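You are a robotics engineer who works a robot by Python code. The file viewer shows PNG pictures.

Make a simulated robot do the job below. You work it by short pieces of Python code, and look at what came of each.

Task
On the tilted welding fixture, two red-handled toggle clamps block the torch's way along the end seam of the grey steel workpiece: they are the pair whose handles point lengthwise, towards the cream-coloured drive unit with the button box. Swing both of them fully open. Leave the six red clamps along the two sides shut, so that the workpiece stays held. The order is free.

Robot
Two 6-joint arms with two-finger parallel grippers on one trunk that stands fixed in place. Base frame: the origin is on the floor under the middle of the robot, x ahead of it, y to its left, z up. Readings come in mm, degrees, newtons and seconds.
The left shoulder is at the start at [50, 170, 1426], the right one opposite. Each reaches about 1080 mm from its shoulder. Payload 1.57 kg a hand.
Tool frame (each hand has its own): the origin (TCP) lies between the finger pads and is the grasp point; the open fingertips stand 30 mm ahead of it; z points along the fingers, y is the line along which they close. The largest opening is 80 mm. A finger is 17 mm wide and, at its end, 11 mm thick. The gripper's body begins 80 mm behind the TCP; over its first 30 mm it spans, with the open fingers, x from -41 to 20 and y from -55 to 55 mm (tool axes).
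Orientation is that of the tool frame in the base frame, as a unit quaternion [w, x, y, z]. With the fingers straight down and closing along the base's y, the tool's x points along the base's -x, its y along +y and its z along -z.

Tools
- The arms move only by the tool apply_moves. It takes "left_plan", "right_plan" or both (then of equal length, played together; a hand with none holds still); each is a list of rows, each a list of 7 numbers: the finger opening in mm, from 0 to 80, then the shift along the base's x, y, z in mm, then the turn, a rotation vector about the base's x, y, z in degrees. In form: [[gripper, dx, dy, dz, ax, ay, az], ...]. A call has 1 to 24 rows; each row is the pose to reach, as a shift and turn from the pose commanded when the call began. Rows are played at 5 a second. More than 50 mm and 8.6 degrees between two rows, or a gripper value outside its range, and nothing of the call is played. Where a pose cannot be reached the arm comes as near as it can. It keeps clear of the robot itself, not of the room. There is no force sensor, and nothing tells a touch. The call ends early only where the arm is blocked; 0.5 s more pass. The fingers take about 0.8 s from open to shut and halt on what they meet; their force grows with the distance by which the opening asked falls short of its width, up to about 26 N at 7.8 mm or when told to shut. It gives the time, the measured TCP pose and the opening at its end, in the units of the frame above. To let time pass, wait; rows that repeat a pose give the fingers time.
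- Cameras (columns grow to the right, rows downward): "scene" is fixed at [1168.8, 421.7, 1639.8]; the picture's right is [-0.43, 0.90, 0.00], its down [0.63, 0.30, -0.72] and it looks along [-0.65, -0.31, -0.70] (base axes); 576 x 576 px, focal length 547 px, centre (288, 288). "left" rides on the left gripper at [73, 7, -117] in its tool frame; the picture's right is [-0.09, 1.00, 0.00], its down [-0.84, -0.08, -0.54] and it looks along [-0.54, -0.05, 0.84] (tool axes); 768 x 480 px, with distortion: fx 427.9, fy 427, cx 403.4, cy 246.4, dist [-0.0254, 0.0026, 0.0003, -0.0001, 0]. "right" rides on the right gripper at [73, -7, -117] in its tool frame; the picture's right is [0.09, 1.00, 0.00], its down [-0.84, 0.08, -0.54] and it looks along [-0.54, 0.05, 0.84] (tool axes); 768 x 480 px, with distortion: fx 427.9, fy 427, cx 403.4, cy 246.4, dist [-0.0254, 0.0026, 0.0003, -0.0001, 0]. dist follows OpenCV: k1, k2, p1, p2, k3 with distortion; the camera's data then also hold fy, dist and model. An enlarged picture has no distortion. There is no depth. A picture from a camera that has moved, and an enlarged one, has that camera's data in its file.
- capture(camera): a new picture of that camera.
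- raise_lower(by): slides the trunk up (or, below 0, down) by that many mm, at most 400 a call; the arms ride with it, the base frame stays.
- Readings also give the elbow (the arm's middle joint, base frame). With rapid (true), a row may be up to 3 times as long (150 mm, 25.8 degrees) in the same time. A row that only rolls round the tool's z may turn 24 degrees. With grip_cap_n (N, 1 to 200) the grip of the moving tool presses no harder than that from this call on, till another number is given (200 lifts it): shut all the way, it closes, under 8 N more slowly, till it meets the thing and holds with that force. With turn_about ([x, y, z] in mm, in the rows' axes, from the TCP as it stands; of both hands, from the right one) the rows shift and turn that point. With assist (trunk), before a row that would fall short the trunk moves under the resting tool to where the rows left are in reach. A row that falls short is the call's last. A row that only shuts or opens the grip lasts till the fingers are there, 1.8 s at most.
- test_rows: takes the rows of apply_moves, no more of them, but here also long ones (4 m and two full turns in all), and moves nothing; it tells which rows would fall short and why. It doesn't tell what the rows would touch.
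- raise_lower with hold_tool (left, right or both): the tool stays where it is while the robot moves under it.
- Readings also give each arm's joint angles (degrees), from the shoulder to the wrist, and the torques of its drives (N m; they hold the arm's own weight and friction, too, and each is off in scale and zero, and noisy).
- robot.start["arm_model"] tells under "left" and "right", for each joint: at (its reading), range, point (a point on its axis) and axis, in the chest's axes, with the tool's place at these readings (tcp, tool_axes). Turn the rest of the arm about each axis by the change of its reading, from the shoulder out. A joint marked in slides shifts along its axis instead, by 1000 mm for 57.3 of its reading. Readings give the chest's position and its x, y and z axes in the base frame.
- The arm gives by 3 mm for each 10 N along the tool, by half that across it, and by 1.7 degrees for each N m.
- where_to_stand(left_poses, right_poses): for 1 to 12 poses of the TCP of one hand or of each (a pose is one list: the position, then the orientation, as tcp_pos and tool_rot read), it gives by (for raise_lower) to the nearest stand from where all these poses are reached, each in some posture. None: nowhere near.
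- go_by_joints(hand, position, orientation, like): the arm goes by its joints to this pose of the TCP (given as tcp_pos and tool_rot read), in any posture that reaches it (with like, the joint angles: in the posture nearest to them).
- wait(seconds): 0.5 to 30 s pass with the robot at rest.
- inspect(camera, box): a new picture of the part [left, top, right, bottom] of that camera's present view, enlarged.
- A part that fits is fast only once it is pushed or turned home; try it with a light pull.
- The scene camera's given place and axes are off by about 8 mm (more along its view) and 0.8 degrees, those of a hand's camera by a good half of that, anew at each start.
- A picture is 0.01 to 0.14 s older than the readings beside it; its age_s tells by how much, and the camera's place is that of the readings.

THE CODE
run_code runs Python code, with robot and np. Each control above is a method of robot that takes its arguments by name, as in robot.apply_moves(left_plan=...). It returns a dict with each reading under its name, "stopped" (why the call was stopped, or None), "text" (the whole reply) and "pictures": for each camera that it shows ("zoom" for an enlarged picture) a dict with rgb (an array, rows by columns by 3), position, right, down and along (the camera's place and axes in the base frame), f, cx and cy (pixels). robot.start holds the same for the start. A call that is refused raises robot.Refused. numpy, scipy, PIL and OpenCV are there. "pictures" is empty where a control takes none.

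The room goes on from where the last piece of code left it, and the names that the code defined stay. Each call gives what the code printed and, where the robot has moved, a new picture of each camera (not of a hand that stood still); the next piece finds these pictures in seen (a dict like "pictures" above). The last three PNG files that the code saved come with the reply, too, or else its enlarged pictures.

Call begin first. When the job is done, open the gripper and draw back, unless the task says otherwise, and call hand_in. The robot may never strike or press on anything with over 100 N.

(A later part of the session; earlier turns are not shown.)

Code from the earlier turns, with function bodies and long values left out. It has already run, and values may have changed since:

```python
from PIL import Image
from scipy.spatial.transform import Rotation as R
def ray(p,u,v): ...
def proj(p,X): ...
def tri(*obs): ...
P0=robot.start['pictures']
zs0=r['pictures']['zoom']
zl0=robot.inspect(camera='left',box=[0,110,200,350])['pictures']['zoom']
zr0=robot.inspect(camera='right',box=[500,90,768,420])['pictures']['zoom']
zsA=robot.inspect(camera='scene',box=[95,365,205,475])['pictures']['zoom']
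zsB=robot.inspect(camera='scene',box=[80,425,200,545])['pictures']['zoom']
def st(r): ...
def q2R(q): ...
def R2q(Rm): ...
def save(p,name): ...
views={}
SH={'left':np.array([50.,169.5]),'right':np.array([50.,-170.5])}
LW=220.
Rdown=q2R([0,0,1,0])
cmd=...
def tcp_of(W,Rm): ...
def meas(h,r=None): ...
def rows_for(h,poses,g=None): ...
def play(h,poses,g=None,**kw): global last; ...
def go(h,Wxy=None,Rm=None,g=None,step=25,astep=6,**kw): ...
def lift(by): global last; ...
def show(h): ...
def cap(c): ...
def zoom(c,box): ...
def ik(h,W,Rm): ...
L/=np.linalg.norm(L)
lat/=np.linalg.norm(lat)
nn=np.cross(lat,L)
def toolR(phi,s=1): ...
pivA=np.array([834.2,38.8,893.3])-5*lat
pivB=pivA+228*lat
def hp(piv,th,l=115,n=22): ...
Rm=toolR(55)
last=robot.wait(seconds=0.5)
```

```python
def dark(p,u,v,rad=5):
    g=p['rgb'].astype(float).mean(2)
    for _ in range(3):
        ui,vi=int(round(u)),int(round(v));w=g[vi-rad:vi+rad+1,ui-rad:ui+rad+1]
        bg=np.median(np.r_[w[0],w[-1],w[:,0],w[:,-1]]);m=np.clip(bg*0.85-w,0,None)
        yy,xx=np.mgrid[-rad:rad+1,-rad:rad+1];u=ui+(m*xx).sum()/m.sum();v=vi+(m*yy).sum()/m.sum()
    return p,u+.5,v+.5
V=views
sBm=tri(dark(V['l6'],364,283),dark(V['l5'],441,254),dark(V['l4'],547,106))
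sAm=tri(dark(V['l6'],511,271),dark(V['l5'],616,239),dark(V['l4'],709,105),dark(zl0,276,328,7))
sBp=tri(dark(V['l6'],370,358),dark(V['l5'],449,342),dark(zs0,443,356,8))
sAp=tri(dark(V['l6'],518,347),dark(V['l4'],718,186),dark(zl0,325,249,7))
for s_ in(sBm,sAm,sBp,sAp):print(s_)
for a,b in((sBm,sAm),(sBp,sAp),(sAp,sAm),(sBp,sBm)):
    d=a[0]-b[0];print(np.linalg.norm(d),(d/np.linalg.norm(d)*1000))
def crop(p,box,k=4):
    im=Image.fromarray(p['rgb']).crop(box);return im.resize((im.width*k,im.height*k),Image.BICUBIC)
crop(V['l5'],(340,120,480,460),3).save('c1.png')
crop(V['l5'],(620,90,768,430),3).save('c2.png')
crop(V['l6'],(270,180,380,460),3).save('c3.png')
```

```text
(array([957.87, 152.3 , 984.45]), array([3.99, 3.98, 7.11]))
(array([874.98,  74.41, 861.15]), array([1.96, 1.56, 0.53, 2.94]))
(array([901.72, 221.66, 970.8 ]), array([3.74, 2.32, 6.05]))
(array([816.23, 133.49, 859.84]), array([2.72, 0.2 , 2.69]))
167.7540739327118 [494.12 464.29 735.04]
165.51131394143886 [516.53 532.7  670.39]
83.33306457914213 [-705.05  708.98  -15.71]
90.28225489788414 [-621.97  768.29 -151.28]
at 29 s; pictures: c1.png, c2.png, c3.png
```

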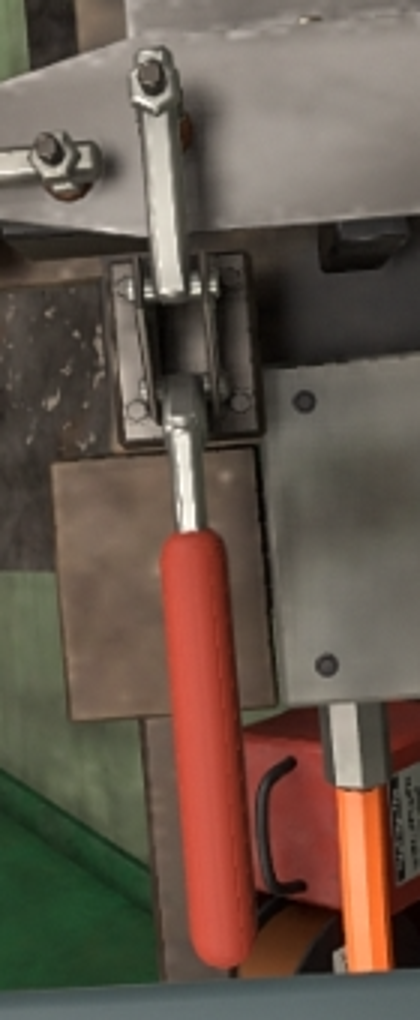

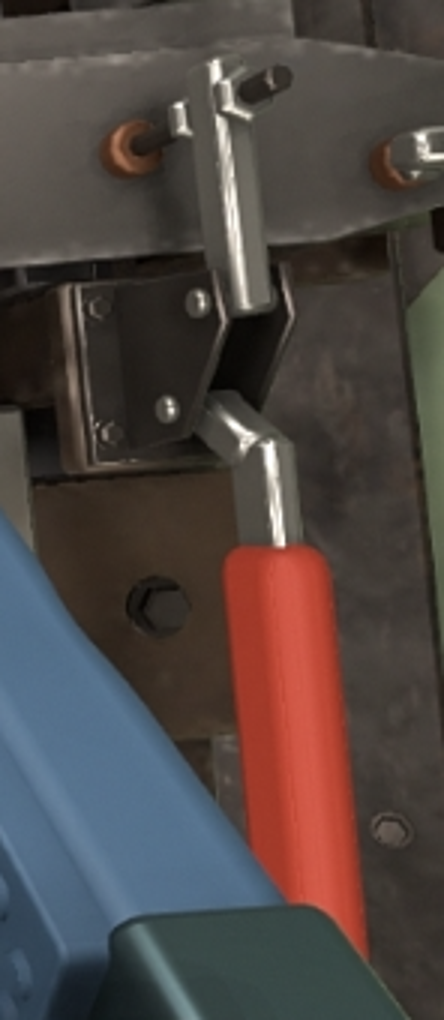

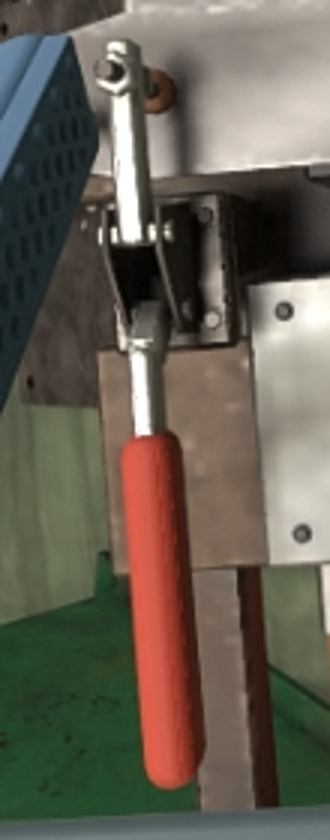

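```python
from scipy.optimize import least_squares
V['l6b']=cap('left');V['r6']=cap('right')
def o(p,u,v):return (p,u,v)
obs={
'sBm':[('left',dark(V['l6'],364,283)),('left',dark(V['l5'],441,254)),('left',dark(V['l4'],547,106)),('right',dark(zr0,569,366,7))],
'sAm':[('left',dark(V['l6'],511,271)),('left',dark(V['l5'],616,239)),('left',dark(V['l4'],709,105)),('left',dark(zl0,276,328,7)),('right',dark(zr0,453,200,7))],
'sBp':[('left',dark(V['l6'],370,358)),('left',dark(V['l5'],449,342)),('scene',dark(zs0,443,356,8)),('right',dark(zr0,678,317,7)),('left',dark(V['l1'],711,330,4))],
'sAp':[('left',dark(V['l6'],518,347)),('left',dark(V['l4'],718,186)),('left',dark(zl0,325,249,7)),('right',dark(zr0,545,145,7))],
'Ahp':[('scene',o(zsA,344,296)),('left',o(zl0,166,316)),('left',o(V['l5'],620+167/3,90+409/3))],
'Abp':[('scene',o(zsA,243,264)),('left',o(zl0,120,345)),('left',o(V['l5'],620+198/3,90+302/3))],
'Ast':[('scene',o(zsA,59,228)),('left',o(zl0,46,383)),('left',o(V['l5'],620+280/3,90+77/3))],
'Bst':[('scene',o(zsB,47,157)),('left',o(V['l5'],340+152/3,120+75/3)),('left',o(V['l6'],270+103/3,180+69/3))],
'hole':[('left',dark(V['l6'],489,93,9)),('left',dark(V['l5'],590,28,10)),('right',dark(zr0,269,317,10)),('right',dark(V['r4'],284,37,6)),('right',dark(V['r6'],277,92,6))],
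'bolt':[('left',o(zl0,361,171)),('right',o(zr0,457,91)),('left',o(V['l5'],673,292)),('left',o(V['l4'],750,174)),('right',o(V['r6'],438,32))],
'rb':[('left',o(V['l1'],583,31)),('scene',o(P0['scene'],461,494)),('left',o(P0['left'],435,219)),('left',o(V['l2'],239,110))],
'rb2':[('left',o(V['l1'],395,154)),('scene',o(P0['scene'],368,428)),('left',o(P0['left'],279,28)),('left',o(V['l3'],525,10)),('right',o(V['r6'],595,46))],
'brk':[('left',o(V['l1'],163,92)),('scene',o(P0['scene'],475,335)),('left',o(V['l3'],474,236))],
'Btip':[('scene',o(zs0,523,218)),('left',o(V['l5'],415,441)),('left',o(V['l6'],328,441)),('right',o(V['r4'],458,171)),('right',o(V['r6'],456,221))],
'Broot':[('scene',o(zs0,325,274)),('left',o(V['l5'],404,298)),('left',o(V['l6'],320,326)),('right',o(zr0,665,411))],
'Atip':[('scene',o(zs0,451,133)),('right',o(zr0,608,44)),('left',o(V['l6'],580,422)),('right',o(V['r6'],486,107))],
'Aroot':[('scene',o(zs0,301,173)),('right',o(zr0,465,131)),('left',o(V['l5'],712,274)),('right',o(V['r6'],419,100))],
}
cams=['left','right','scene']
def corr(p,c):
    q=dict(p);B=np.c_[p['right'],p['down'],p['along']]
    q['position']=np.array(p['position'])+B@c[:3];B2=B@R.from_rotvec(np.radians(c[3:6])).as_matrix()
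    q['right'],q['down'],q['along']=B2.T;return q
def BA(obs):
    names=list(obs);X0=np.array([tri(*[b for a,b in obs[k]])[0] for k in names])
    sig=np.array([3,3,3,.4,.4,.4]*2+[6,6,10,.6,.6,.6])
    def f(x,detail=False):
        C=x[:18].reshape(3,6);X=x[18:].reshape(-1,3);res=[]
        for k,Xk in zip(names,X):
            rr=[]
            for a,(p,u,v) in obs[k]:
                e=(proj(corr(p,C[cams.index(a)]),Xk)[0]-[u,v])/p['f']*430/(2.0 if k[1:] in('tip','root') else 0.8);rr+=list(e)
            if detail:print(k,Xk,np.array(rr).round(1))
            res+=rr
        return np.r_[res,x[:18]/sig]
    s=least_squares(f,np.r_[np.zeros(18),X0.ravel()],loss='soft_l1');f(s.x,True)
    print(s.x[:18].reshape(3,6));return dict(zip(cams,s.x[:18].reshape(3,6))),dict(zip(names,s.x[18:].reshape(-1,3)))
CC,PT=BA(obs)
for a,b in(('sBm','sAm'),('sBp','sAp'),('Bst','Ast'),('Btip','Atip'),('Broot','Aroot'),('sAp','sAm'),('sBp','sBm'),('Atip','Aroot'),('Btip','Broot')):
    d=PT[a]-PT[b];print(a,b,np.linalg.norm(d).round(1),d/np.linalg.norm(d)*1000)
```

```text
sBm [963.21 162.75 969.11] [-0.6 -0.  -0.5 -1.2  3.2 15.9 -0.1  0.1]
sAm [876.35  76.55 859.87] [ 0.2  0.4  0.9 -0.1 -1.3 -0.6  0.1  0.4  0.3 -0.3]
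sBp [903.58 220.09 970.47] [ -1.4   0.6  -0.3  -0.7  -1.1  -1.9  -0.3   0.6 -45.8 -46.2]
sAp [817.4  135.59 859.36] [ 0.5  1.2 -0.9 -0.5 -0.1  0.4 -0.2 -0.5]
Ahp [841.92  33.88 886.18] [ 0.2  0.4 -0.2  0.  -0.   0. ]
Abp [852.07   7.02 899.55] [ 0.   0.4 -0.3 -0.2 -0.1  0. ]
Ast [870.54 -44.97 909.73] [-0.5  0.3 -0.1  0.2  0.1  0.3]
Bst [ 994.1    79.91 1064.27] [ 0.3  0.  -0.4 -0.7  0.4  0.6]
hole [1013.5   -64.92  877.41] [-0.2 -0.   0.3 -0.2  1.   0.2 -0.7 -0.5  0.5 -0.1]
bolt [817.81 106.63 741.31] [ 1.7  0.   0.3  0.6  1.9  0.6  0.1 -0.4 -1.5  0.2]
rb [783.36 483.12 937.84] [ 0.1  0.5  0.1  1.5 -1.7  0.3  1.2  1.3]
rb2 [611.52 312.58 726.72] [ 1.  -0.   0.1 -0.2 -0.9 -2.  -0.9 -0.5  0.   0.2]
brk [338.58 442.11 775.32] [ 1.6 -4.8 -0.2 -0.3 12.5  3.3]
Btip [ 846.87  246.26 1049.31] [ 0.4 -0.6 -0.1 -0.6 -0.1  0.3  0.2 -0.6  0.  -0. ]
Broot [ 923.34  169.11 1048.24] [ 0.2  0.1  0.4 -0.5  0.  -0.3  1.1  0. ]
Atip [723.78 121.86 895.2 ] [ 0.  -0.3 -0.4 -0.1 -0.4  0.5 -0.3 -0.3]
Aroot [798.5   45.51 896.15] [ 0.4 -0.4  0.1  0.6  0.1  0.1 -0.1 -0.6]
[[-0.75 -1.67  4.   -0.4   0.19 -0.08]
 [ 0.31  4.35 -4.07 -0.2  -0.41 -0.04]
 [-1.94  1.7  -3.89 -0.24 -0.32  0.  ]]
sBm sAm 164.0 [529.52 525.48 665.94]
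sBp sAp 164.1 [525.36 515.03 677.3 ]
Bst Ast 234.0 [528.09 533.72 660.5 ]
Btip Atip 233.2 [527.87 533.46 660.89]
Broot Aroot 232.4 [537.26 531.92 654.54]
sAp sAm 83.4 [-706.56  707.63   -6.14]
sBp sBm 82.7 [-720.68  693.07   16.51]
Atip Aroot 106.8 [-699.44  714.64   -8.96]
Btip Broot 108.6 [-703.92  710.21    9.84]
at 29 s; pictures: none, as the robot has not moved
```

```python
del obs['sBm'][2];del obs['sBp'][4];del obs['brk']
CC,PT=BA(obs)
lat=sum(PT[a]-PT[b] for a,b in(('sBm','sAm'),('sBp','sAp'),('Bst','Ast'),('Btip','Atip'),('Broot','Aroot')));lat/=np.linalg.norm(lat)
L=sum(PT[a]-PT[b] for a,b in(('sAp','sAm'),('sBp','sBm'),('Atip','Aroot'),('Btip','Broot')));L/=np.linalg.norm(L)
print(L*1000,lat*1000,L@lat)
L[2]=0;L/=np.linalg.norm(L);lat-=L*(L@lat);lat/=np.linalg.norm(lat);nn=np.cross(lat,L)
F=np.array([L,nn,lat]);print(F*1000)
for k in PT:print(k,F@(PT[k]-PT['Ahp']))
def onplane(p,u,v,P,N):
    o_,d=ray(p,u,v);return o_+d*((P-o_)@N)/(d@N)
zb=corr(zsB,CC['scene'])
Pb=PT['Ahp']+lat*(lat@(PT['Bst']-PT['Ast']))
print('Bhp',F@(onplane(zb,404,237,Pb,lat)-PT['Ahp']))
```

```text
sBm [962.8  163.64 968.34] [ 0.1  0.5 -0.1 -0.4 -0.  -0. ]
sAm [875.71  76.22 860.9 ] [ 0.2  0.4  0.8 -0.1 -1.2 -0.6  0.   0.   0.3 -0. ]
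sBp [903.98 222.52 967.7 ] [-0.3  0.7 -0.1 -0.3  0.3 -0.2 -0.4 -0.1]
sAp [816.88 135.17 860.17] [ 0.5  1.1 -0.8 -0.6 -0.1  0.1 -0.1 -0.2]
Ahp [841.33  33.6  887.31] [ 0.   0.1 -0.2 -0.3 -0.2 -0.1]
Abp [851.44   6.75 900.72] [-0.1  0.2 -0.4 -0.6 -0.3 -0. ]
Ast [869.85 -45.19 911.05] [-0.6  0.2 -0.2 -0.2 -0.1  0.2]
Bst [ 993.8    80.01 1064.7 ] [ 0.1 -0.  -0.5 -0.5  0.6  0.5]
hole [1012.44  -65.13  878.95] [-0.3  0.2  0.3 -0.1  0.4  0.5 -0.6 -0.6  0.4  0. ]
bolt [817.38 106.25 742.21] [ 1.8 -0.1  0.4  0.8  1.8  0.5  0.2 -0.4 -1.3  0.2]
rb [784.03 483.36 937.08] [ 0.2  0.4 -0.2  0.9 -1.4  0.3  1.7  1.5]
rb2 [611.73 312.25 726.3 ] [ 1.5  0.2 -0.  -0.5 -0.3 -1.3 -0.8 -0.3  0.1  0.1]
Btip [ 846.47  247.13 1049.17] [ 0.4 -0.8 -0.2 -0.7 -0.   0.2  0.3 -0.6  0.1 -0. ]
Broot [ 923.12  169.77 1047.96] [ 0.3  0.1  0.4 -0.5  0.2 -0.3  1.1  0.3]
Atip [723.34 121.75 895.28] [-0.1 -0.4 -0.2 -0.1 -0.4  0.3 -0.2 -0.4]
Aroot [797.89  45.24 896.75] [ 0.3 -0.5  0.1  0.5  0.   0.  -0.  -0.6]
[[-0.58 -1.07  2.79 -0.36  0.15 -0.11]
 [ 0.64  4.47 -3.36 -0.21 -0.38 -0.18]
 [ 0.97  3.37 -5.12 -0.14 -0.41  0.33]]
[-703.36  710.82   -4.28] [532.07 535.37 655.95] 0.0035105653821604845
[[-703.36  710.83    0.  ]
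 [-466.28 -461.38  754.79]
 [ 536.53  530.89  655.97]]
sBm [  7.   -55.48 187.36]
sAm [  6.11 -55.64  23.75]
sBp [ 90.23 -55.71 186.64]
sAp [ 89.4  -55.95  23.  ]
Ahp [0. 0. 0.]
Abp [-26.19  17.79  -0.03]
Ast [-76.07  40.97 -10.96]
Bst [-74.25  41.38 222.81]
hole [-190.53  -40.55   33.91]
bolt [  68.48 -131.88  -69.46]
rb [ 360.01 -143.23  240.68]
rb2 [ 359.57 -143.04  -80.87]
Btip [148.16  21.25 222.3 ]
Broot [ 39.27  20.29 221.55]
Atip [145.65  20.35 -11.28]
Aroot [ 38.83  22.   -10.93]
Bhp [  1.17   0.53 233.77]
at 29 s; pictures: none, as the robot has not moved
```

```python
pivA=PT['Ahp']-11*lat;pivB=PT['Ahp']+222.3*lat+1*L
LG,NG,PHI0=120.,21.,35.
def gp(piv,th,l=LG,n=NG,phi=None):
    Rm=toolR(PHI0+th if phi is None else phi);T=hp(piv,th,l,n);return T-LW*Rm.apply([0,0,1]),Rm
W,Rm=gp(pivB,0,l=LG+80);print(W,ik('left',W,Rm))
go('left',W,Rm,g=60,step=30)
T,Rr,Wm=meas('left');print(Wm)
print(lift(W[2]-Wm[2]+12));show('left')
for i in range(3):
    t0=last['time_s'];lift(-4);print(meas('left')[0],last['chest position'],last['time_s']-t0)
last=robot.wait(seconds=0.5);show('left');print(F@(meas('left')[0]-pivB))
```

```text
[ 623.83  354.68 1144.23] [ 17.89 602.97  52.36 -45.15  71.85]
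[ 618.72  354.3  1325.47]
-168.0
left tcp [ 804.8  284.8 1060.6] err [-4.63 -0.    0.69] rot err [ 0.15  0.06 -0.17] gap 60.2 
  q [18.1, 0.0, 5.2, 6.1, 52.4, -45.4, 71.5] tq [-0.62, -0.06, 0.17, 0.42, 0.4, 0.35, 0.05] chest [1.3, 0.1, 1157.0]
[ 805.2  286.3 1056.8] [1.4, 0.6, 1153.1] 0.6000000000000014
[ 805.6  285.3 1052.7] [1.0, -0.6, 1148.9] 0.6000000000000014
[ 805.5  285.9 1047.5] [0.6, -1.1, 1144.9] 0.6000000000000014
left tcp [ 805.5  285.8 1047.6] err [-3.93  1.   -0.31] rot err [ 0.01  0.1  -0.14] gap 60.2 
  q [18.1, 0.0, 5.2, 6.1, 52.5, -45.5, 71.5] tq [-0.18, -0.01, -0.3, -0.35, 0.48, 0.41, 0.01] chest [0.6, -1.1, 1145.1]
[203.47  21.33  -2.49]
at 38 s; pictures: scene, right, left
```

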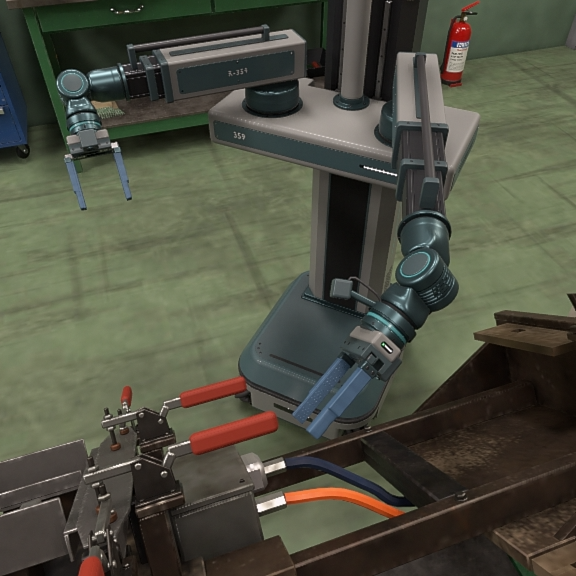

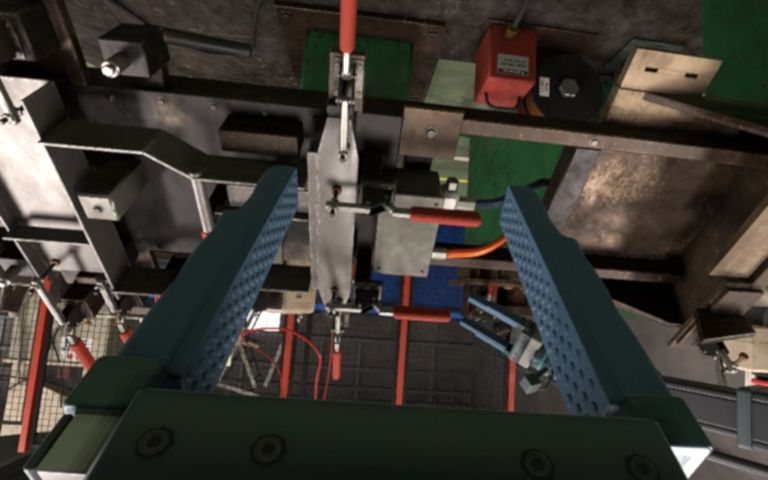

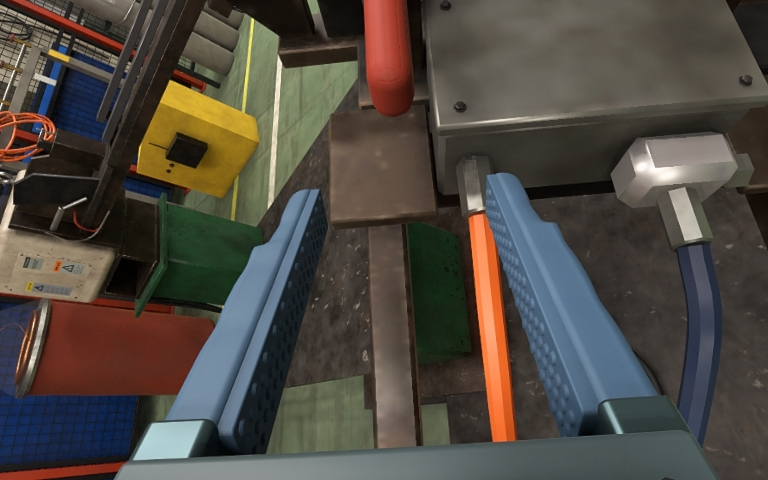

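```python
pl=corr(seen['left'],CC['left'])
print(proj(pl,[hp(pivB,0,147,21),hp(pivB,0,100,21),PT['sBp'],PT['sAp']]))
OFF=np.array([-3.7,0.8,0.])   # measured minus tracked command
W,Rm=gp(pivB,0)
go('left',W-OFF,Rm,step=12)
last=robot.wait(seconds=0.5);show('left');print(F@(meas('left')[0]-pivB))
pl=corr(cap('left'),CC['left'])
print(proj(pl,[hp(pivB,0,147,21),hp(pivB,0,120,21),hp(pivB,0,39,21),PT['sBp'],PT['sBm']]))
```

```text
[[389.06 102.95]
 [384.33  12.83]
 [459.35 107.61]
 [743.11  82.58]]
left tcp [ 866.3  228.  1048.6] err [-3.1   0.87  0.69] rot err [ 0.1  -0.02 -0.18] gap 60.2 
  q [11.5, 0.0, 6.5, 7.4, 48.0, -40.4, 77.6] tq [0.22, -0.02, -0.16, 0.13, 0.4, 0.5, 0.01] chest [0.7, -1.2, 1145.1]
[119.62  20.4    0.11]
[[408.45 331.34]
 [403.22 245.37]
 [391.44  51.85]
 [481.69 239.94]
 [462.25 107.4 ]]
at 40 s; pictures: scene, left
```

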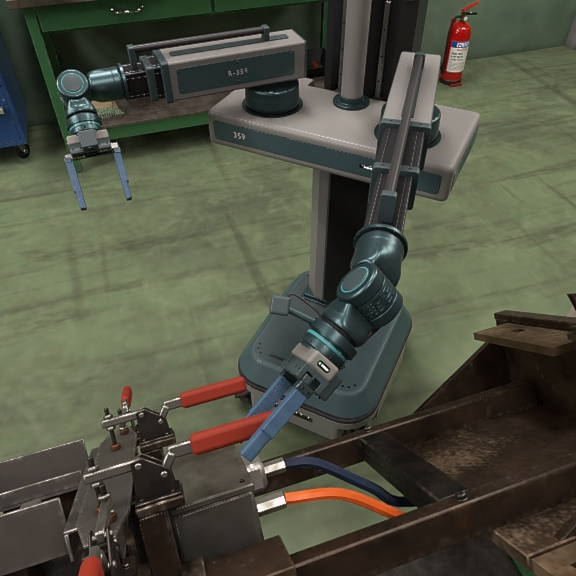

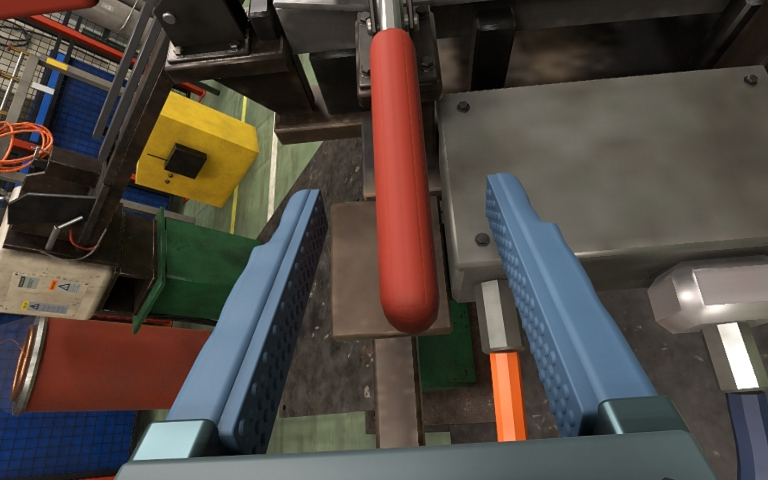

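```python
def grip(g,**kw):
    return play('left',[(cmd['left']['W'],cmd['left']['R'])]*2,g,**kw)
def tq(): return np.array(last['left_joint torques'])
def report(piv,th):
    T,Rr,Wm=meas('left');c=F@(T-piv)
    ang=np.degrees(np.arctan2(c[1],c[0])-np.arctan2(NG,LG))
    re=F@(Rr*cmd['left']['R'].inv()).as_rotvec(degrees=True)
    print(f"th {th:5.1f} meas {ang:5.1f} rho {np.hypot(c[0],c[1]):6.1f} lat {c[2]:4.1f} err",(F@(T-tcp_of(cmd['left']['W'],cmd['left']['R'])-OFF)).round(1),'rot',re.round(1),'gap',last['left_finger_gap'],'tq',tq()[[0,2,4,5,6]])
    return ang
def swing(piv,th0,th1,dz=3.5,dmax=3.0,lagmax=3.5):
    th=th0
    while th<th1-1e-6:
        z=gp(piv,th)[0][2];slope=(gp(piv,th+0.5)[0][2]-z)/0.5
        d=min(dmax,dz/max(abs(slope),1e-3),th1-th)
        Wn,Rn=gp(piv,th+d)
        by=(z+Wn[2])/2-(cmd['left']['W'][2]+OFF[2])
        if abs(by)>0.8: lift(by)
        Wc=Wn-OFF;Wc[2]=cmd['left']['W'][2]
        play('left',[(Wc,Rn)])
        th+=d;a=report(piv,th)
        if th-a>lagmax: print('lagging');break
    return th
OFF=np.array([-3.3,0.8,0.3])
grip(0);last=robot.wait(seconds=0.5);report(pivB,0)
thB=swing(pivB,0,12)
z=zoom('scene',[60,300,320,560])
```

```text
th   0.0 meas  -0.2 rho  121.4 lat -0.4 err [-0.   0.3 -0.1] rot [-0.1  0.1  0.1] gap 17.1 tq [ 0.11  2.04  1.43  2.08 -0.07]
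th   0.9 meas   0.8 rho  122.0 lat -1.3 err [ 0.2  1.3 -0.1] rot [-0.1  0.1 -0.2] gap 17.1 tq [0.52 2.15 1.14 1.95 0.02]
th   1.8 meas   1.7 rho  121.7 lat -0.8 err [-0.   1.1  0.4] rot [-0.2  0.1 -0.2] gap 17.1 tq [1.03 1.26 0.66 1.34 0.04]
th   2.7 meas   2.8 rho  122.1 lat -0.7 err [0.2 1.6 0.5] rot [-0.   0.1 -0.4] gap 17.1 tq [-1.34  2.92  1.31  2.26  0.04]
th   3.6 meas   3.5 rho  121.6 lat -1.7 err [-0.2  1.  -0.5] rot [-0.1  0.1 -0.3] gap 17.1 tq [-1.83  2.09  1.1   2.31 -0.12]
th   4.5 meas   4.2 rho  122.6 lat -0.9 err [1.  0.8 0.2] rot [-0.2  0.3 -0.4] gap 17.1 tq [-1.64  2.06  0.94  2.14 -0.11]
th   5.4 meas   6.0 rho  122.9 lat -2.3 err [ 0.8  2.7 -1.2] rot [-0.3  0.2 -0.1] gap 17.1 tq [0.55 3.91 1.01 2.5  0.03]
th   6.4 meas   6.3 rho  122.9 lat -1.0 err [1.1 1.5 0.1] rot [-0.2  0.2 -0.3] gap 17.1 tq [0.15 3.79 0.99 2.41 0.02]
th   7.3 meas   7.2 rho  121.6 lat -0.4 err [-0.2  1.   0.8] rot [-0.   0.3 -0.3] gap 17.1 tq [-0.28  3.76  0.85  2.26  0.01]
th   8.3 meas   8.5 rho  122.1 lat -2.3 err [ 0.1  1.8 -1.2] rot [-0.2  0.2 -0.1] gap 17.1 tq [1.76 2.67 0.53 1.84 0.01]
th   9.2 meas   9.9 rho  122.9 lat -0.5 err [0.5 3.  0.7] rot [-0.1  0.2 -0.2] gap 17.1 tq [2.05 3.23 0.5  2.24 0.01]
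th  10.2 meas   9.6 rho  122.8 lat -1.4 err [ 1.4  0.4 -0.3] rot [-0.2  0.1 -0.5] gap 17.1 tq [ 1.99  3.24  0.16  1.98 -0.05]
th  11.2 meas  11.9 rho  120.9 lat -1.9 err [-1.5  2.4 -0.7] rot [-0.1  0.2 -0.2] gap 17.1 tq [1.72 2.72 0.42 2.15 0.  ]
th  12.0 meas  12.4 rho  121.5 lat -0.9 err [-0.6  1.8 -0. ] rot [-0.1  0.2 -0.1] gap 17.1 tq [ 2.31  3.29  0.26  2.03 -0.11]
at 57 s; pictures: scene, right, left, 109_zoom.png
```

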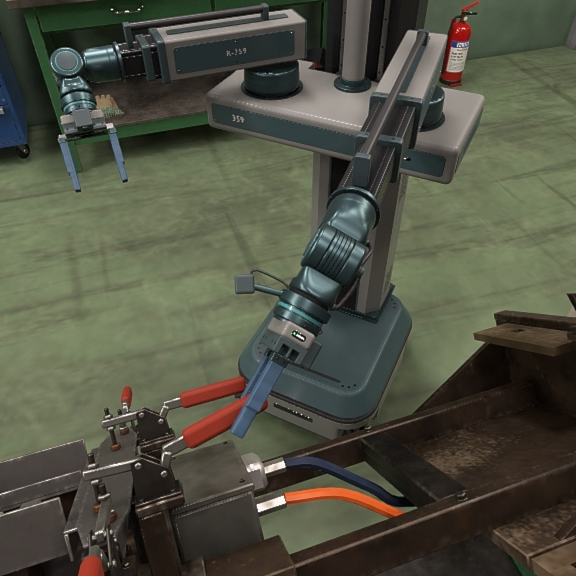

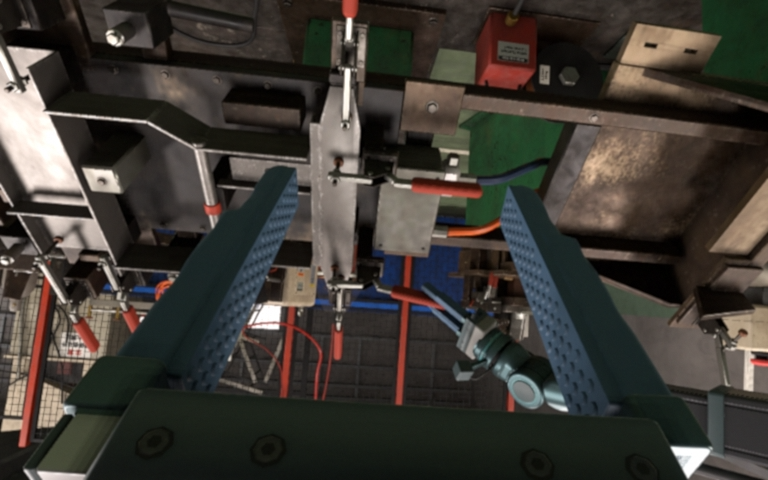

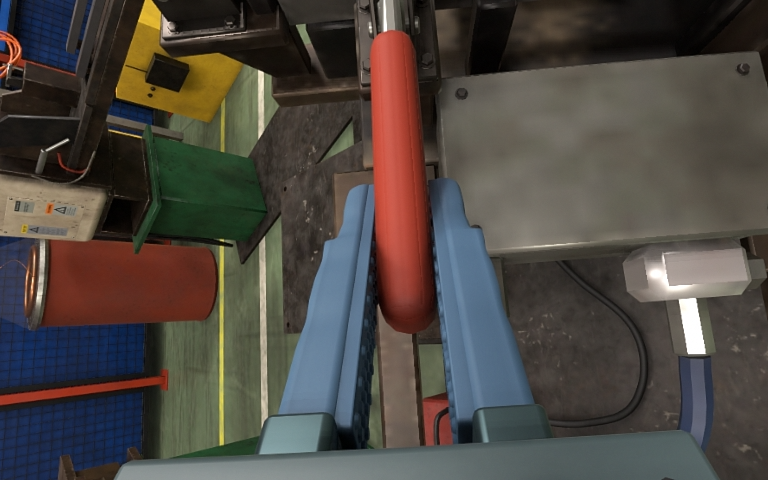

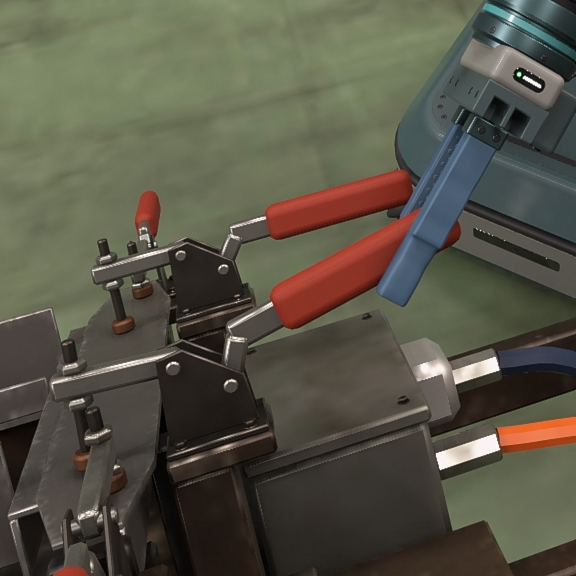

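```python
thB=swing(pivB,thB,45)
z=zoom('scene',[40,280,300,540])
```

```text
th  13.0 meas  13.9 rho  123.0 lat -1.3 err [ 0.3  3.4 -0.2] rot [-0.2  0.2 -0.3] gap 17.1 tq [3.75 2.19 0.13 1.92 0.  ]
th  14.0 meas  14.4 rho  122.3 lat -2.5 err [ 0.1  2.3 -1.3] rot [-0.4  0.3 -0.4] gap 17.1 tq [ 1.97  2.49  0.13  1.78 -0.04]
th  15.1 meas  15.3 rho  122.8 lat -2.1 err [ 0.7  2.2 -1. ] rot [-0.2  0.3 -0.4] gap 17.1 tq [3.86 3.78 0.06 3.03 0.06]
th  16.1 meas  16.4 rho  123.1 lat -0.8 err [0.9 2.4 0.3] rot [-0.1  0.2 -0.5] gap 17.1 tq [1.   2.78 0.15 2.26 0.08]
th  17.2 meas  17.5 rho  122.6 lat -2.0 err [ 0.4  2.3 -0.9] rot [-0.2  0.2 -0.2] gap 17.1 tq [ 2.68  4.96 -0.1   3.1  -0.03]
th  18.3 meas  18.3 rho  123.2 lat -2.4 err [ 1.2  2.  -1.2] rot [-0.3  0.2 -0.4] gap 17.1 tq [ 2.33  4.72 -0.05  2.61  0.07]
th  19.4 meas  20.3 rho  122.8 lat -1.7 err [-0.1  3.4 -0.6] rot [-0.2  0.2 -0.3] gap 17.1 tq [ 3.11  3.44 -0.26  2.63 -0.03]
th  20.6 meas  21.6 rho  123.2 lat -0.9 err [0.1 3.9 0.3] rot [-0.3  0.3 -0.4] gap 17.1 tq [ 2.2   3.12 -0.41  1.84  0.  ]
th  21.7 meas  22.4 rho  122.8 lat -2.5 err [ 0.1  3.1 -1.4] rot [-0.2  0.1 -0.3] gap 17.1 tq [ 4.09  3.93 -0.5   2.42  0.06]
th  22.9 meas  23.9 rho  122.5 lat -1.3 err [-0.5  3.3 -0.2] rot [-0.2  0.1 -0.4] gap 17.1 tq [ 2.77  3.29 -0.56  2.06  0.01]
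th  24.2 meas  25.2 rho  123.4 lat -2.2 err [ 0.1  4.  -1. ] rot [-0.2  0.2 -0.7] gap 17.1 tq [ 3.18  3.29 -0.39  2.1   0.01]
th  25.4 meas  25.9 rho  122.7 lat -3.5 err [ 0.   2.7 -2.3] rot [-0.2  0.2 -0.4] gap 17.1 tq [ 3.51  5.02 -0.77  2.41  0.  ]
th  26.7 meas  27.2 rho  122.6 lat -2.5 err [ 0.   2.6 -1.4] rot [-0.2  0.1 -0.3] gap 17.1 tq [ 4.64  3.81 -0.8   2.55 -0.01]
th  28.0 meas  28.7 rho  123.8 lat -3.0 err [ 0.7  3.7 -1.8] rot [-0.2  0.1 -0.3] gap 17.1 tq [ 5.35  6.2  -0.86  3.1  -0.04]
th  29.4 meas  30.2 rho  122.2 lat -2.0 err [-0.9  2.9 -0.9] rot [-0.5  0.1 -0.5] gap 17.1 tq [ 5.75  5.67 -0.87  2.59 -0.04]
th  30.8 meas  31.7 rho  122.9 lat -2.4 err [-0.5  3.5 -1.3] rot [-0.2  0.2 -0.5] gap 17.1 tq [ 6.37  5.89 -1.39  3.05  0.03]
th  32.2 meas  32.9 rho  122.1 lat -2.2 err [-0.7  2.5 -1.1] rot [-0.4  0.2 -0.4] gap 17.1 tq [ 7.71  5.21 -1.58  3.34 -0.02]
th  33.8 meas  35.2 rho  123.1 lat -1.9 err [-1.2  4.4 -0.7] rot [-0.3  0.4 -0.3] gap 17.1 tq [ 8.37  5.19 -1.9   3.15  0.02]
th  35.4 meas  36.1 rho  123.8 lat -2.3 err [ 0.2  3.9 -1.2] rot [-0.4  0.3 -0.5] gap 17.1 tq [ 9.32  5.   -1.97  2.96 -0.01]
th  37.0 meas  37.8 rho  122.5 lat -2.7 err [-0.7  2.9 -1.5] rot [-0.4  0.1 -0.5] gap 17.1 tq [ 8.57  4.81 -2.23  3.11  0.03]
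th  38.8 meas  39.8 rho  123.7 lat -1.2 err [-0.4  4.1 -0.1] rot [-0.3  0.2 -0.3] gap 17.1 tq [10.68  4.52 -2.49  2.79  0.02]
th  40.7 meas  41.5 rho  122.9 lat -2.5 err [-0.5  3.2 -1.4] rot [-0.4  0.1 -0.5] gap 17.1 tq [11.22  3.57 -2.69  2.31  0.03]
th  42.8 meas  43.5 rho  123.3 lat -1.6 err [-0.4  3.4 -0.5] rot [-0.4  0.2 -0.3] gap 17.1 tq [11.82  4.38 -3.14  3.33 -0.02]
th  45.0 meas  45.6 rho  123.3 lat -1.9 err [-0.2  3.2 -0.8] rot [-0.4  0.3 -0.6] gap 17.1 tq [ 9.72  4.08 -2.85  2.26  0.05]
th  45.0 meas  46.2 rho  123.0 lat -1.9 err [-1.5  2.4 -1.9] rot [-0.2  0.3  0. ] gap 17.1 tq [12.1   5.13 -3.94  3.7   0.06]
at 88 s; pictures: scene, right, left, 186_zoom.png
```

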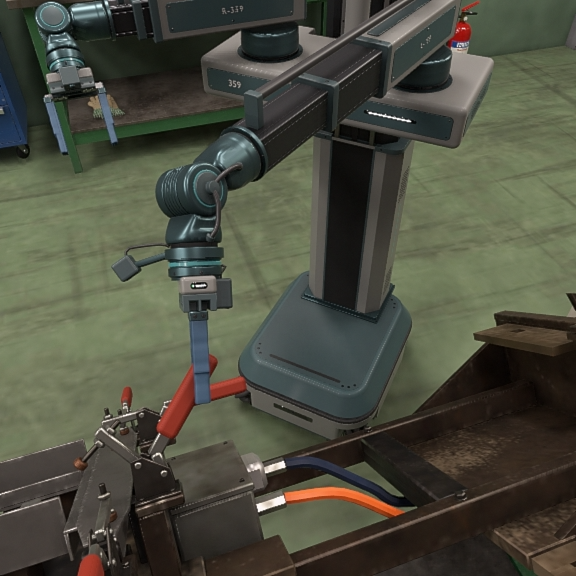

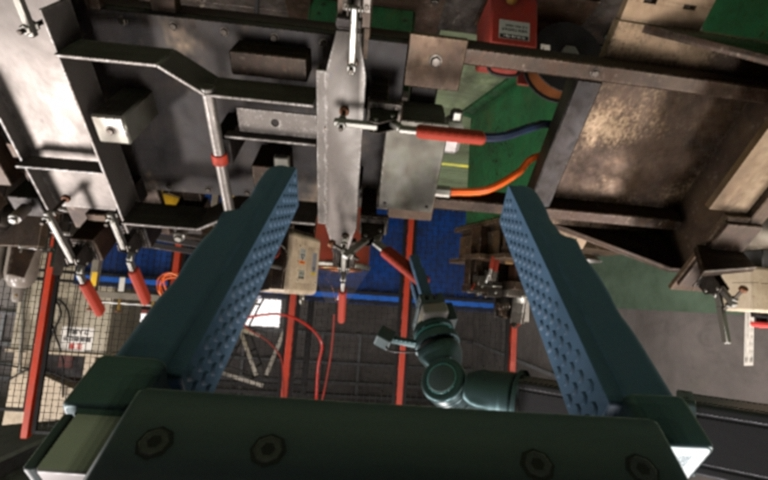

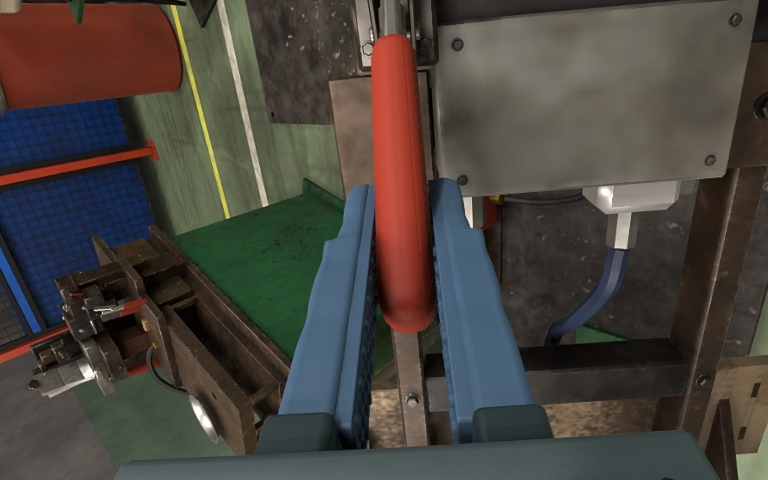

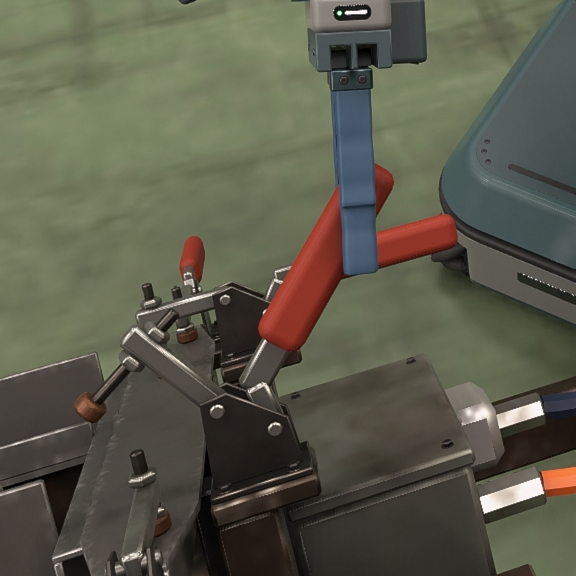

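```python
def force():
    """force of the tool on the thing, in tool x,y (N), from the wrist torques"""
    q=np.radians(last['left_joint angles']);T,Rr,Wm=meas('left');z=Rr.apply([0,0,1])
    arm=np.array([np.cos(q[0]),np.sin(q[0]),0]);a5=-arm
    a6=R.from_rotvec(a5*q[4]).apply([np.sin(q[0]),-np.cos(q[0]),0]);a7=-z
    M=np.linalg.solve(np.array([a5,a6,a7]),tq()[4:7])
    M=M+np.cross(z,[0,0,-1.0])*1.0
    return Rr.inv().apply(np.cross(M,z)/0.22)[:2]
def report(piv,th):
    T,Rr,Wm=meas('left');c=F@(T-piv)
    ang=np.degrees(np.arctan2(c[1],c[0])-np.arctan2(NG,LG))
    re=F@(Rr*cmd['left']['R'].inv()).as_rotvec(degrees=True)
    print(f"th {th:5.1f} meas {ang:5.1f} rho {np.hypot(c[0],c[1]):6.1f} lat {c[2]:4.1f}",'rot',re.round(1),'gap',last['left_finger_gap'],'F',force().round(1),'tq',tq()[[0,2]])
    return ang
def swing(piv,th0,th1,dz=3.5,dmax=2.0,lagmax=3.5,fmax=20):
    th=th0
    while th<th1-1e-3:
        z=gp(piv,th)[0][2];slope=(gp(piv,th+0.5)[0][2]-z)/0.5
        d=min(dmax,dz/max(abs(slope),1e-3),th1-th)
        Wn,Rn=gp(piv,th+d)
        by=(z+Wn[2])/2-(cmd['left']['W'][2]+OFF[2])
        if abs(by)>0.8: lift(by)
        Wc=Wn-OFF;Wc[2]=cmd['left']['W'][2]
        play('left',[(Wc,Rn)]*2)
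        th+=d;a=report(piv,th)
        if th-a>lagmax or force()[0]>fmax: print('resisting');break
    return th
report(pivB,thB)
OFF=OFF+2.0*lat*np.array([1,1,0])/0.57
thB=swing(pivB,thB,60)
z=zoom('scene',[40,280,300,540])
```

```text
th  45.0 meas  46.2 rho  123.0 lat -1.9 rot [-0.2  0.3  0. ] gap 17.1 F [  1.9 -24.1] tq [12.1   5.13]
th  47.0 meas  47.2 rho  123.6 lat -2.4 rot [-0.2  0.3 -0.5] gap 17.1 F [ -2.2 -14.1] tq [7.19 1.01]
th  49.0 meas  49.1 rho  122.8 lat -1.5 rot [-0.1  0.3 -0.8] gap 17.1 F [ -2.  -12.8] tq [6.81 1.33]
th  51.0 meas  51.9 rho  122.9 lat -2.6 rot [-0.4  0.3 -0.6] gap 17.1 F [-1.2 -9.6] tq [5.26 0.62]
th  53.0 meas  53.7 rho  124.3 lat -2.2 rot [-0.5  0.3 -0.2] gap 17.1 F [ -0.3 -13.5] tq [7.1  1.49]
th  55.0 meas  55.7 rho  124.0 lat -2.1 rot [-0.4  0.3 -0.3] gap 17.1 F [ -1.1 -13.4] tq [7.1 0.9]
th  57.0 meas  56.9 rho  123.2 lat -3.1 rot [-0.4  0.3 -0.3] gap 17.1 F [ -0.3 -14.5] tq [5.81 0.9 ]
th  59.0 meas  58.8 rho  123.1 lat -3.2 rot [-0.3  0.3 -0.9] gap 17.1 F [ -1.3 -18.3] tq [5.08 1.82]
th  60.0 meas  58.9 rho  123.2 lat -3.1 rot [-0.2  0.3 -1.2] gap 17.1 F [  0.6 -18.9] tq [1.79 3.56]
at 97 s; pictures: scene, right, left, 211_zoom.png
```

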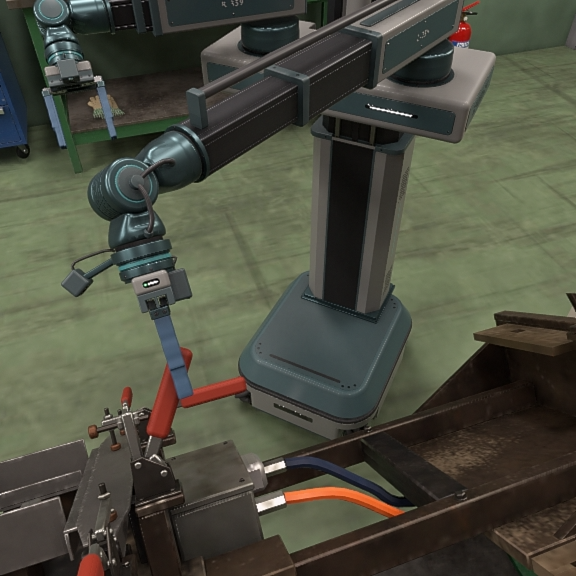

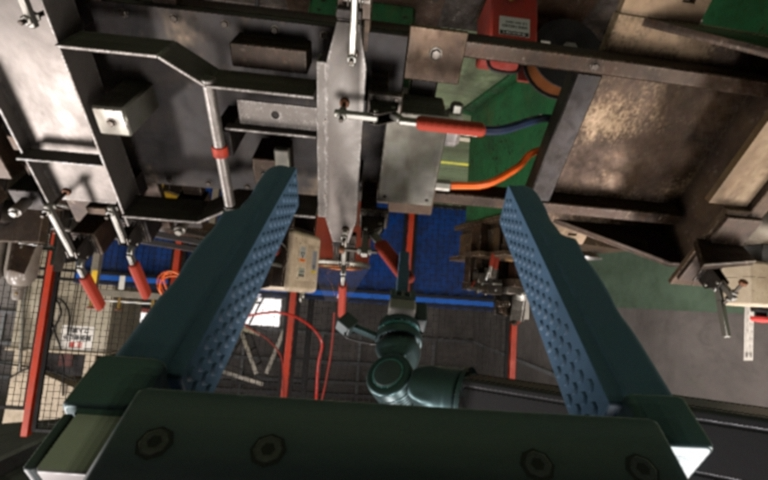

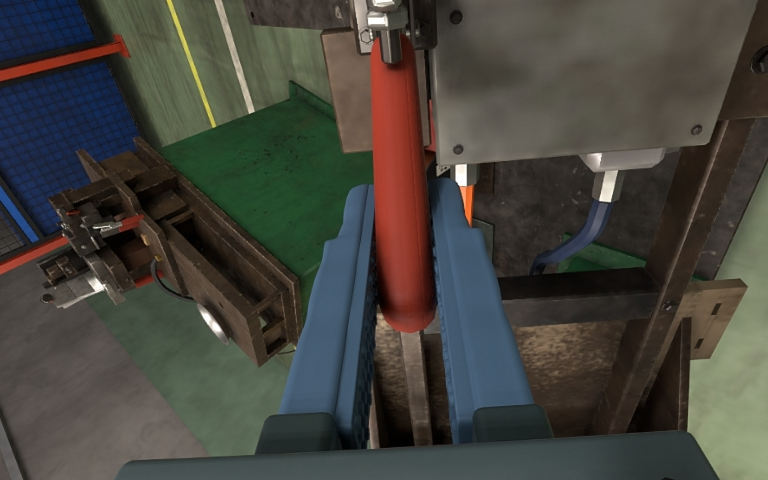

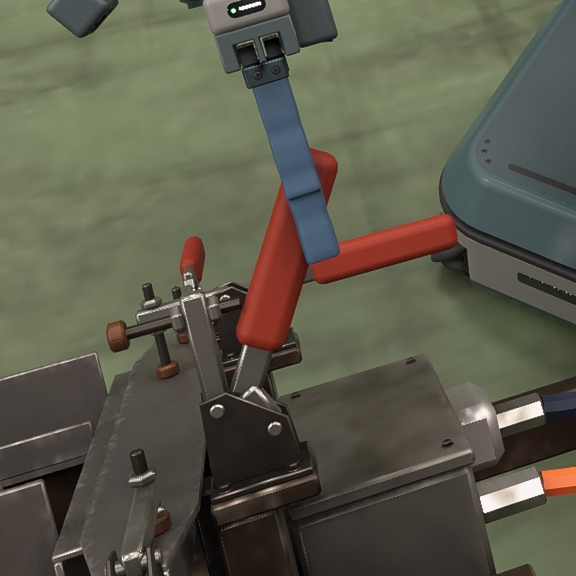

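```python
def redmask(p):
    a=p['rgb'].astype(int);return (a[...,0]>1.9*a[...,1])&(a[...,0]>70)&(a[...,0]>1.9*a[...,2])
def handle_angle(piv,th_guess,box,show=False):
    p=corr(zoom('scene',box),CC['scene']);m=redmask(p)
    vv,uu=np.nonzero(m)
    d=np.array(p['along'])[None]+((uu+.5-p['cx'])/p['f'])[:,None]*p['right']+((vv+.5-p['cy'])/p['f'])[:,None]*p['down']
    X=p['position']+d*(((piv-p['position'])@lat)/(d@lat))[:,None];c=(X-piv)@F.T
    rho=np.hypot(c[:,0],c[:,1]);a=np.degrees(np.arctan2(c[:,1],c[:,0]))
    out=[]
    for r0 in(60,75,90):
        s=(abs(rho-r0)<2)&(abs(a-th_guess-np.degrees(np.arcsin(21/r0)))<22)
        out.append(np.percentile(a[s],99)-np.degrees(np.arcsin(33/r0)) if s.sum()>10 else np.nan)
    return np.array(out)
BOXB=[80,320,240,480]
print(handle_angle(pivB,60,BOXB))
OFF=OFF+1.5*lat*np.array([1,1,0])/0.57
for t in range(61,68):
    thB=swing(pivB,thB,t,lagmax=9,fmax=99);print('   picture angle',handle_angle(pivB,60,BOXB))
    if force()[0]>12:break
save(zoom('scene',BOXB),'b.png')
```

```text
[61.27 60.84 60.27]
th  61.0 meas  58.7 rho  124.5 lat -2.0 rot [-0.4  0.3 -1. ] gap 17.1 F [  4.2 -25.2] tq [0.24 6.35]
   picture angle [61.27 60.84 60.26]
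th  62.0 meas  59.3 rho  126.0 lat -1.5 rot [-0.4  0.2 -0.3] gap 17.0 F [  7.3 -24.1] tq [-1.76  8.4 ]
   picture angle [61.28 60.84 60.22]
th  63.0 meas  60.0 rho  126.3 lat -2.8 rot [-0.5  0.  -0.3] gap 16.8 F [  9.3 -26.2] tq [-2.83 10.37]
   picture angle [61.27 60.84 60.18]
th  64.0 meas  60.0 rho  126.3 lat -3.3 rot [-0.4  0.3 -0.2] gap 16.8 F [ 13.6 -26.1] tq [-5.08 12.85]
   picture angle [61.37 60.84 60.22]
at 100 s; pictures: scene, left, b.png
```

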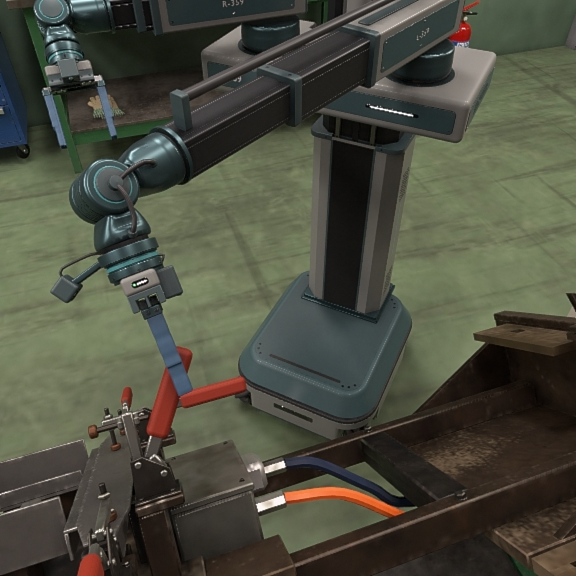

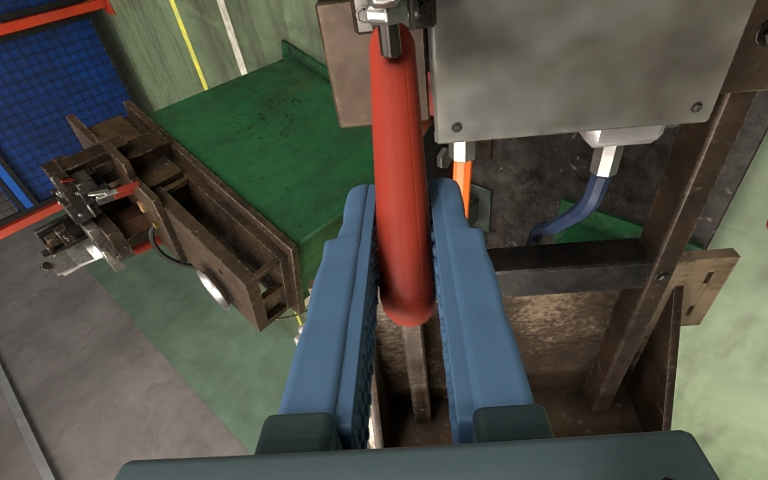

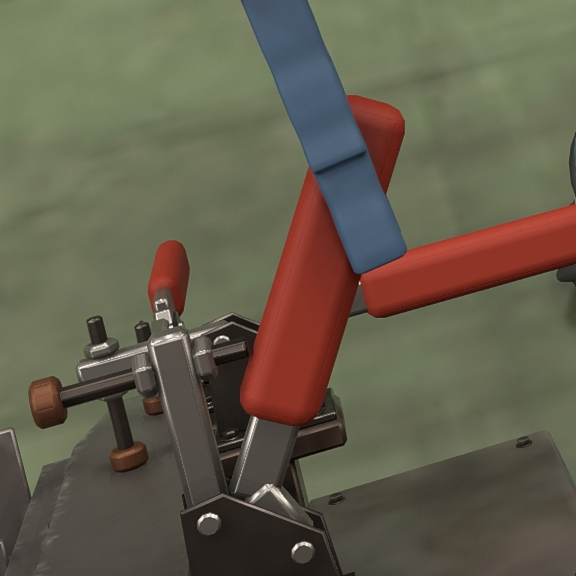

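```python
Wn,Rn=gp(pivB,62.5);Wc=Wn-OFF;Wc[2]=cmd['left']['W'][2]
play('left',[(Wc,Rn)]*2);report(pivB,62.5)
grip(60);last=robot.wait(seconds=1.0);report(pivB,62.5);show('left')
print(handle_angle(pivB,60,BOXB))
save(zoom('scene',BOXB),'b.png')
```

```text
th  62.5 meas  60.1 rho  126.4 lat -3.3 rot [-0.4  0.1  0.7] gap 16.9 F [ 10.2 -19. ] tq [-1.18  8.54]
th  62.5 meas  62.2 rho  128.5 lat  1.2 rot [-1.8 -0.2 -0.2] gap 59.5 F [0.3 0.6] tq [ 0.01 -0.11]
left tcp [ 875.8  124.5 1126.3] err [-4.07  3.67  6.18] rot err [ 1.23 -1.28 -0.29] gap 59.5 
  q [-12.9, 0.0, 9.9, 10.6, -41.3, -75.3, 155.9] tq [0.01, -0.01, -0.11, -0.03, -0.49, 0.2, 0.0] chest [2.1, -0.6, 1286.5]
[61.37 60.83 60.29]
at 103 s; pictures: scene, left, b.png
```

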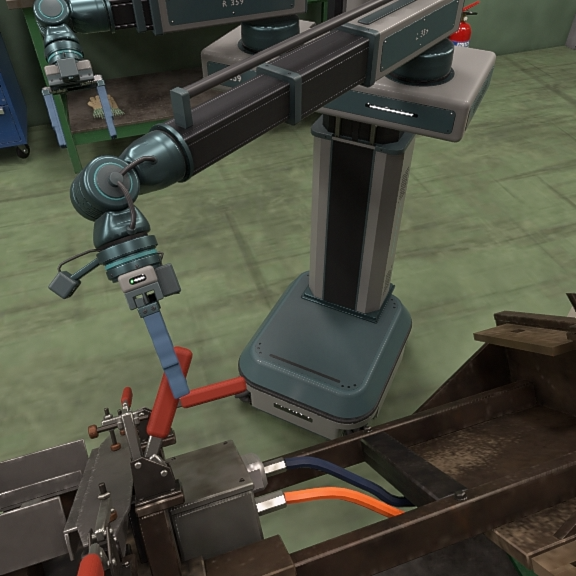

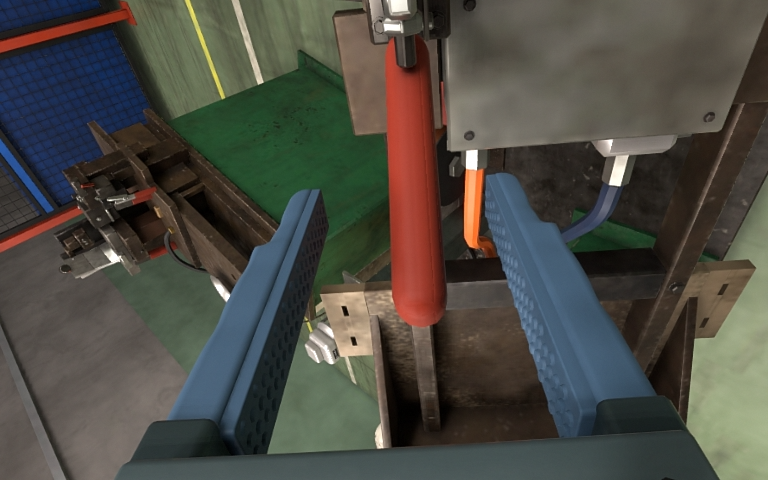

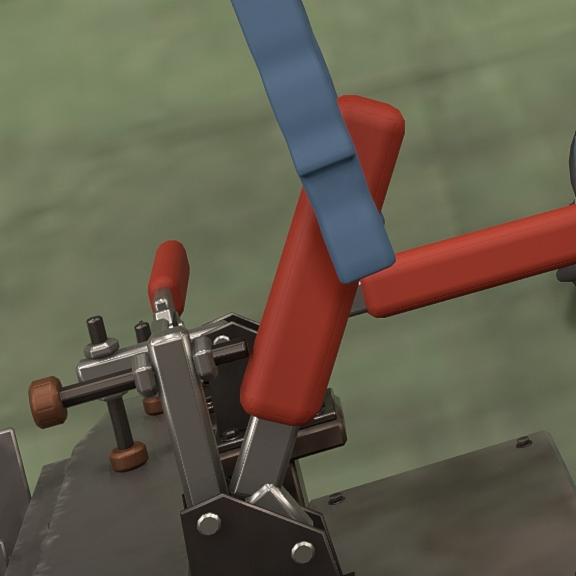

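```python
def resync(h='left'):
    T,Rr,Wm=meas(h);cmd[h]['W']=Wm.copy();cmd[h]['R']=Rr
resync();OFF=np.zeros(3)
go('left',cmd['left']['W']+120*L,toolR(97),step=15)
print(handle_angle(pivB,60,BOXB))
W,Rm=gp(pivA,0,l=LG+85);print(W,ik('left',W,Rm))
go('left',W,Rm,step=30)
last=robot.wait(seconds=0.5);show('left')
lift(-150);show('left')
```

```text
[61.37 60.83 60.2 ]
[495.85 233.67 991.19] [  8.19 450.44  45.11 -37.84  81.5 ]
left tcp [ 681.1  164.7 1189.7] err [-0.34  0.91 -1.49] rot err [-0.01 -0.06  0.37] gap 59.5 
  q [8.1, 0.0, 1.0, 1.8, 44.9, -37.6, 81.8] tq [-0.18, -0.05, -0.32, -0.25, 0.35, 0.55, 0.02] chest [1.1, -1.0, 1285.8]
left tcp [ 681.   164.4 1041.5] err [-0.44  0.61  0.31] rot err [-0.09 -0.01  0.31] gap 59.5 
  q [8.2, 0.0, 1.0, 1.8, 44.9, -37.6, 81.8] tq [0.06, -0.06, 0.03, 0.16, 0.31, 0.48, 0.05] chest [0.3, 0.3, 1138.0]
at 112 s; pictures: scene, right, left, 239_zoom.png
```

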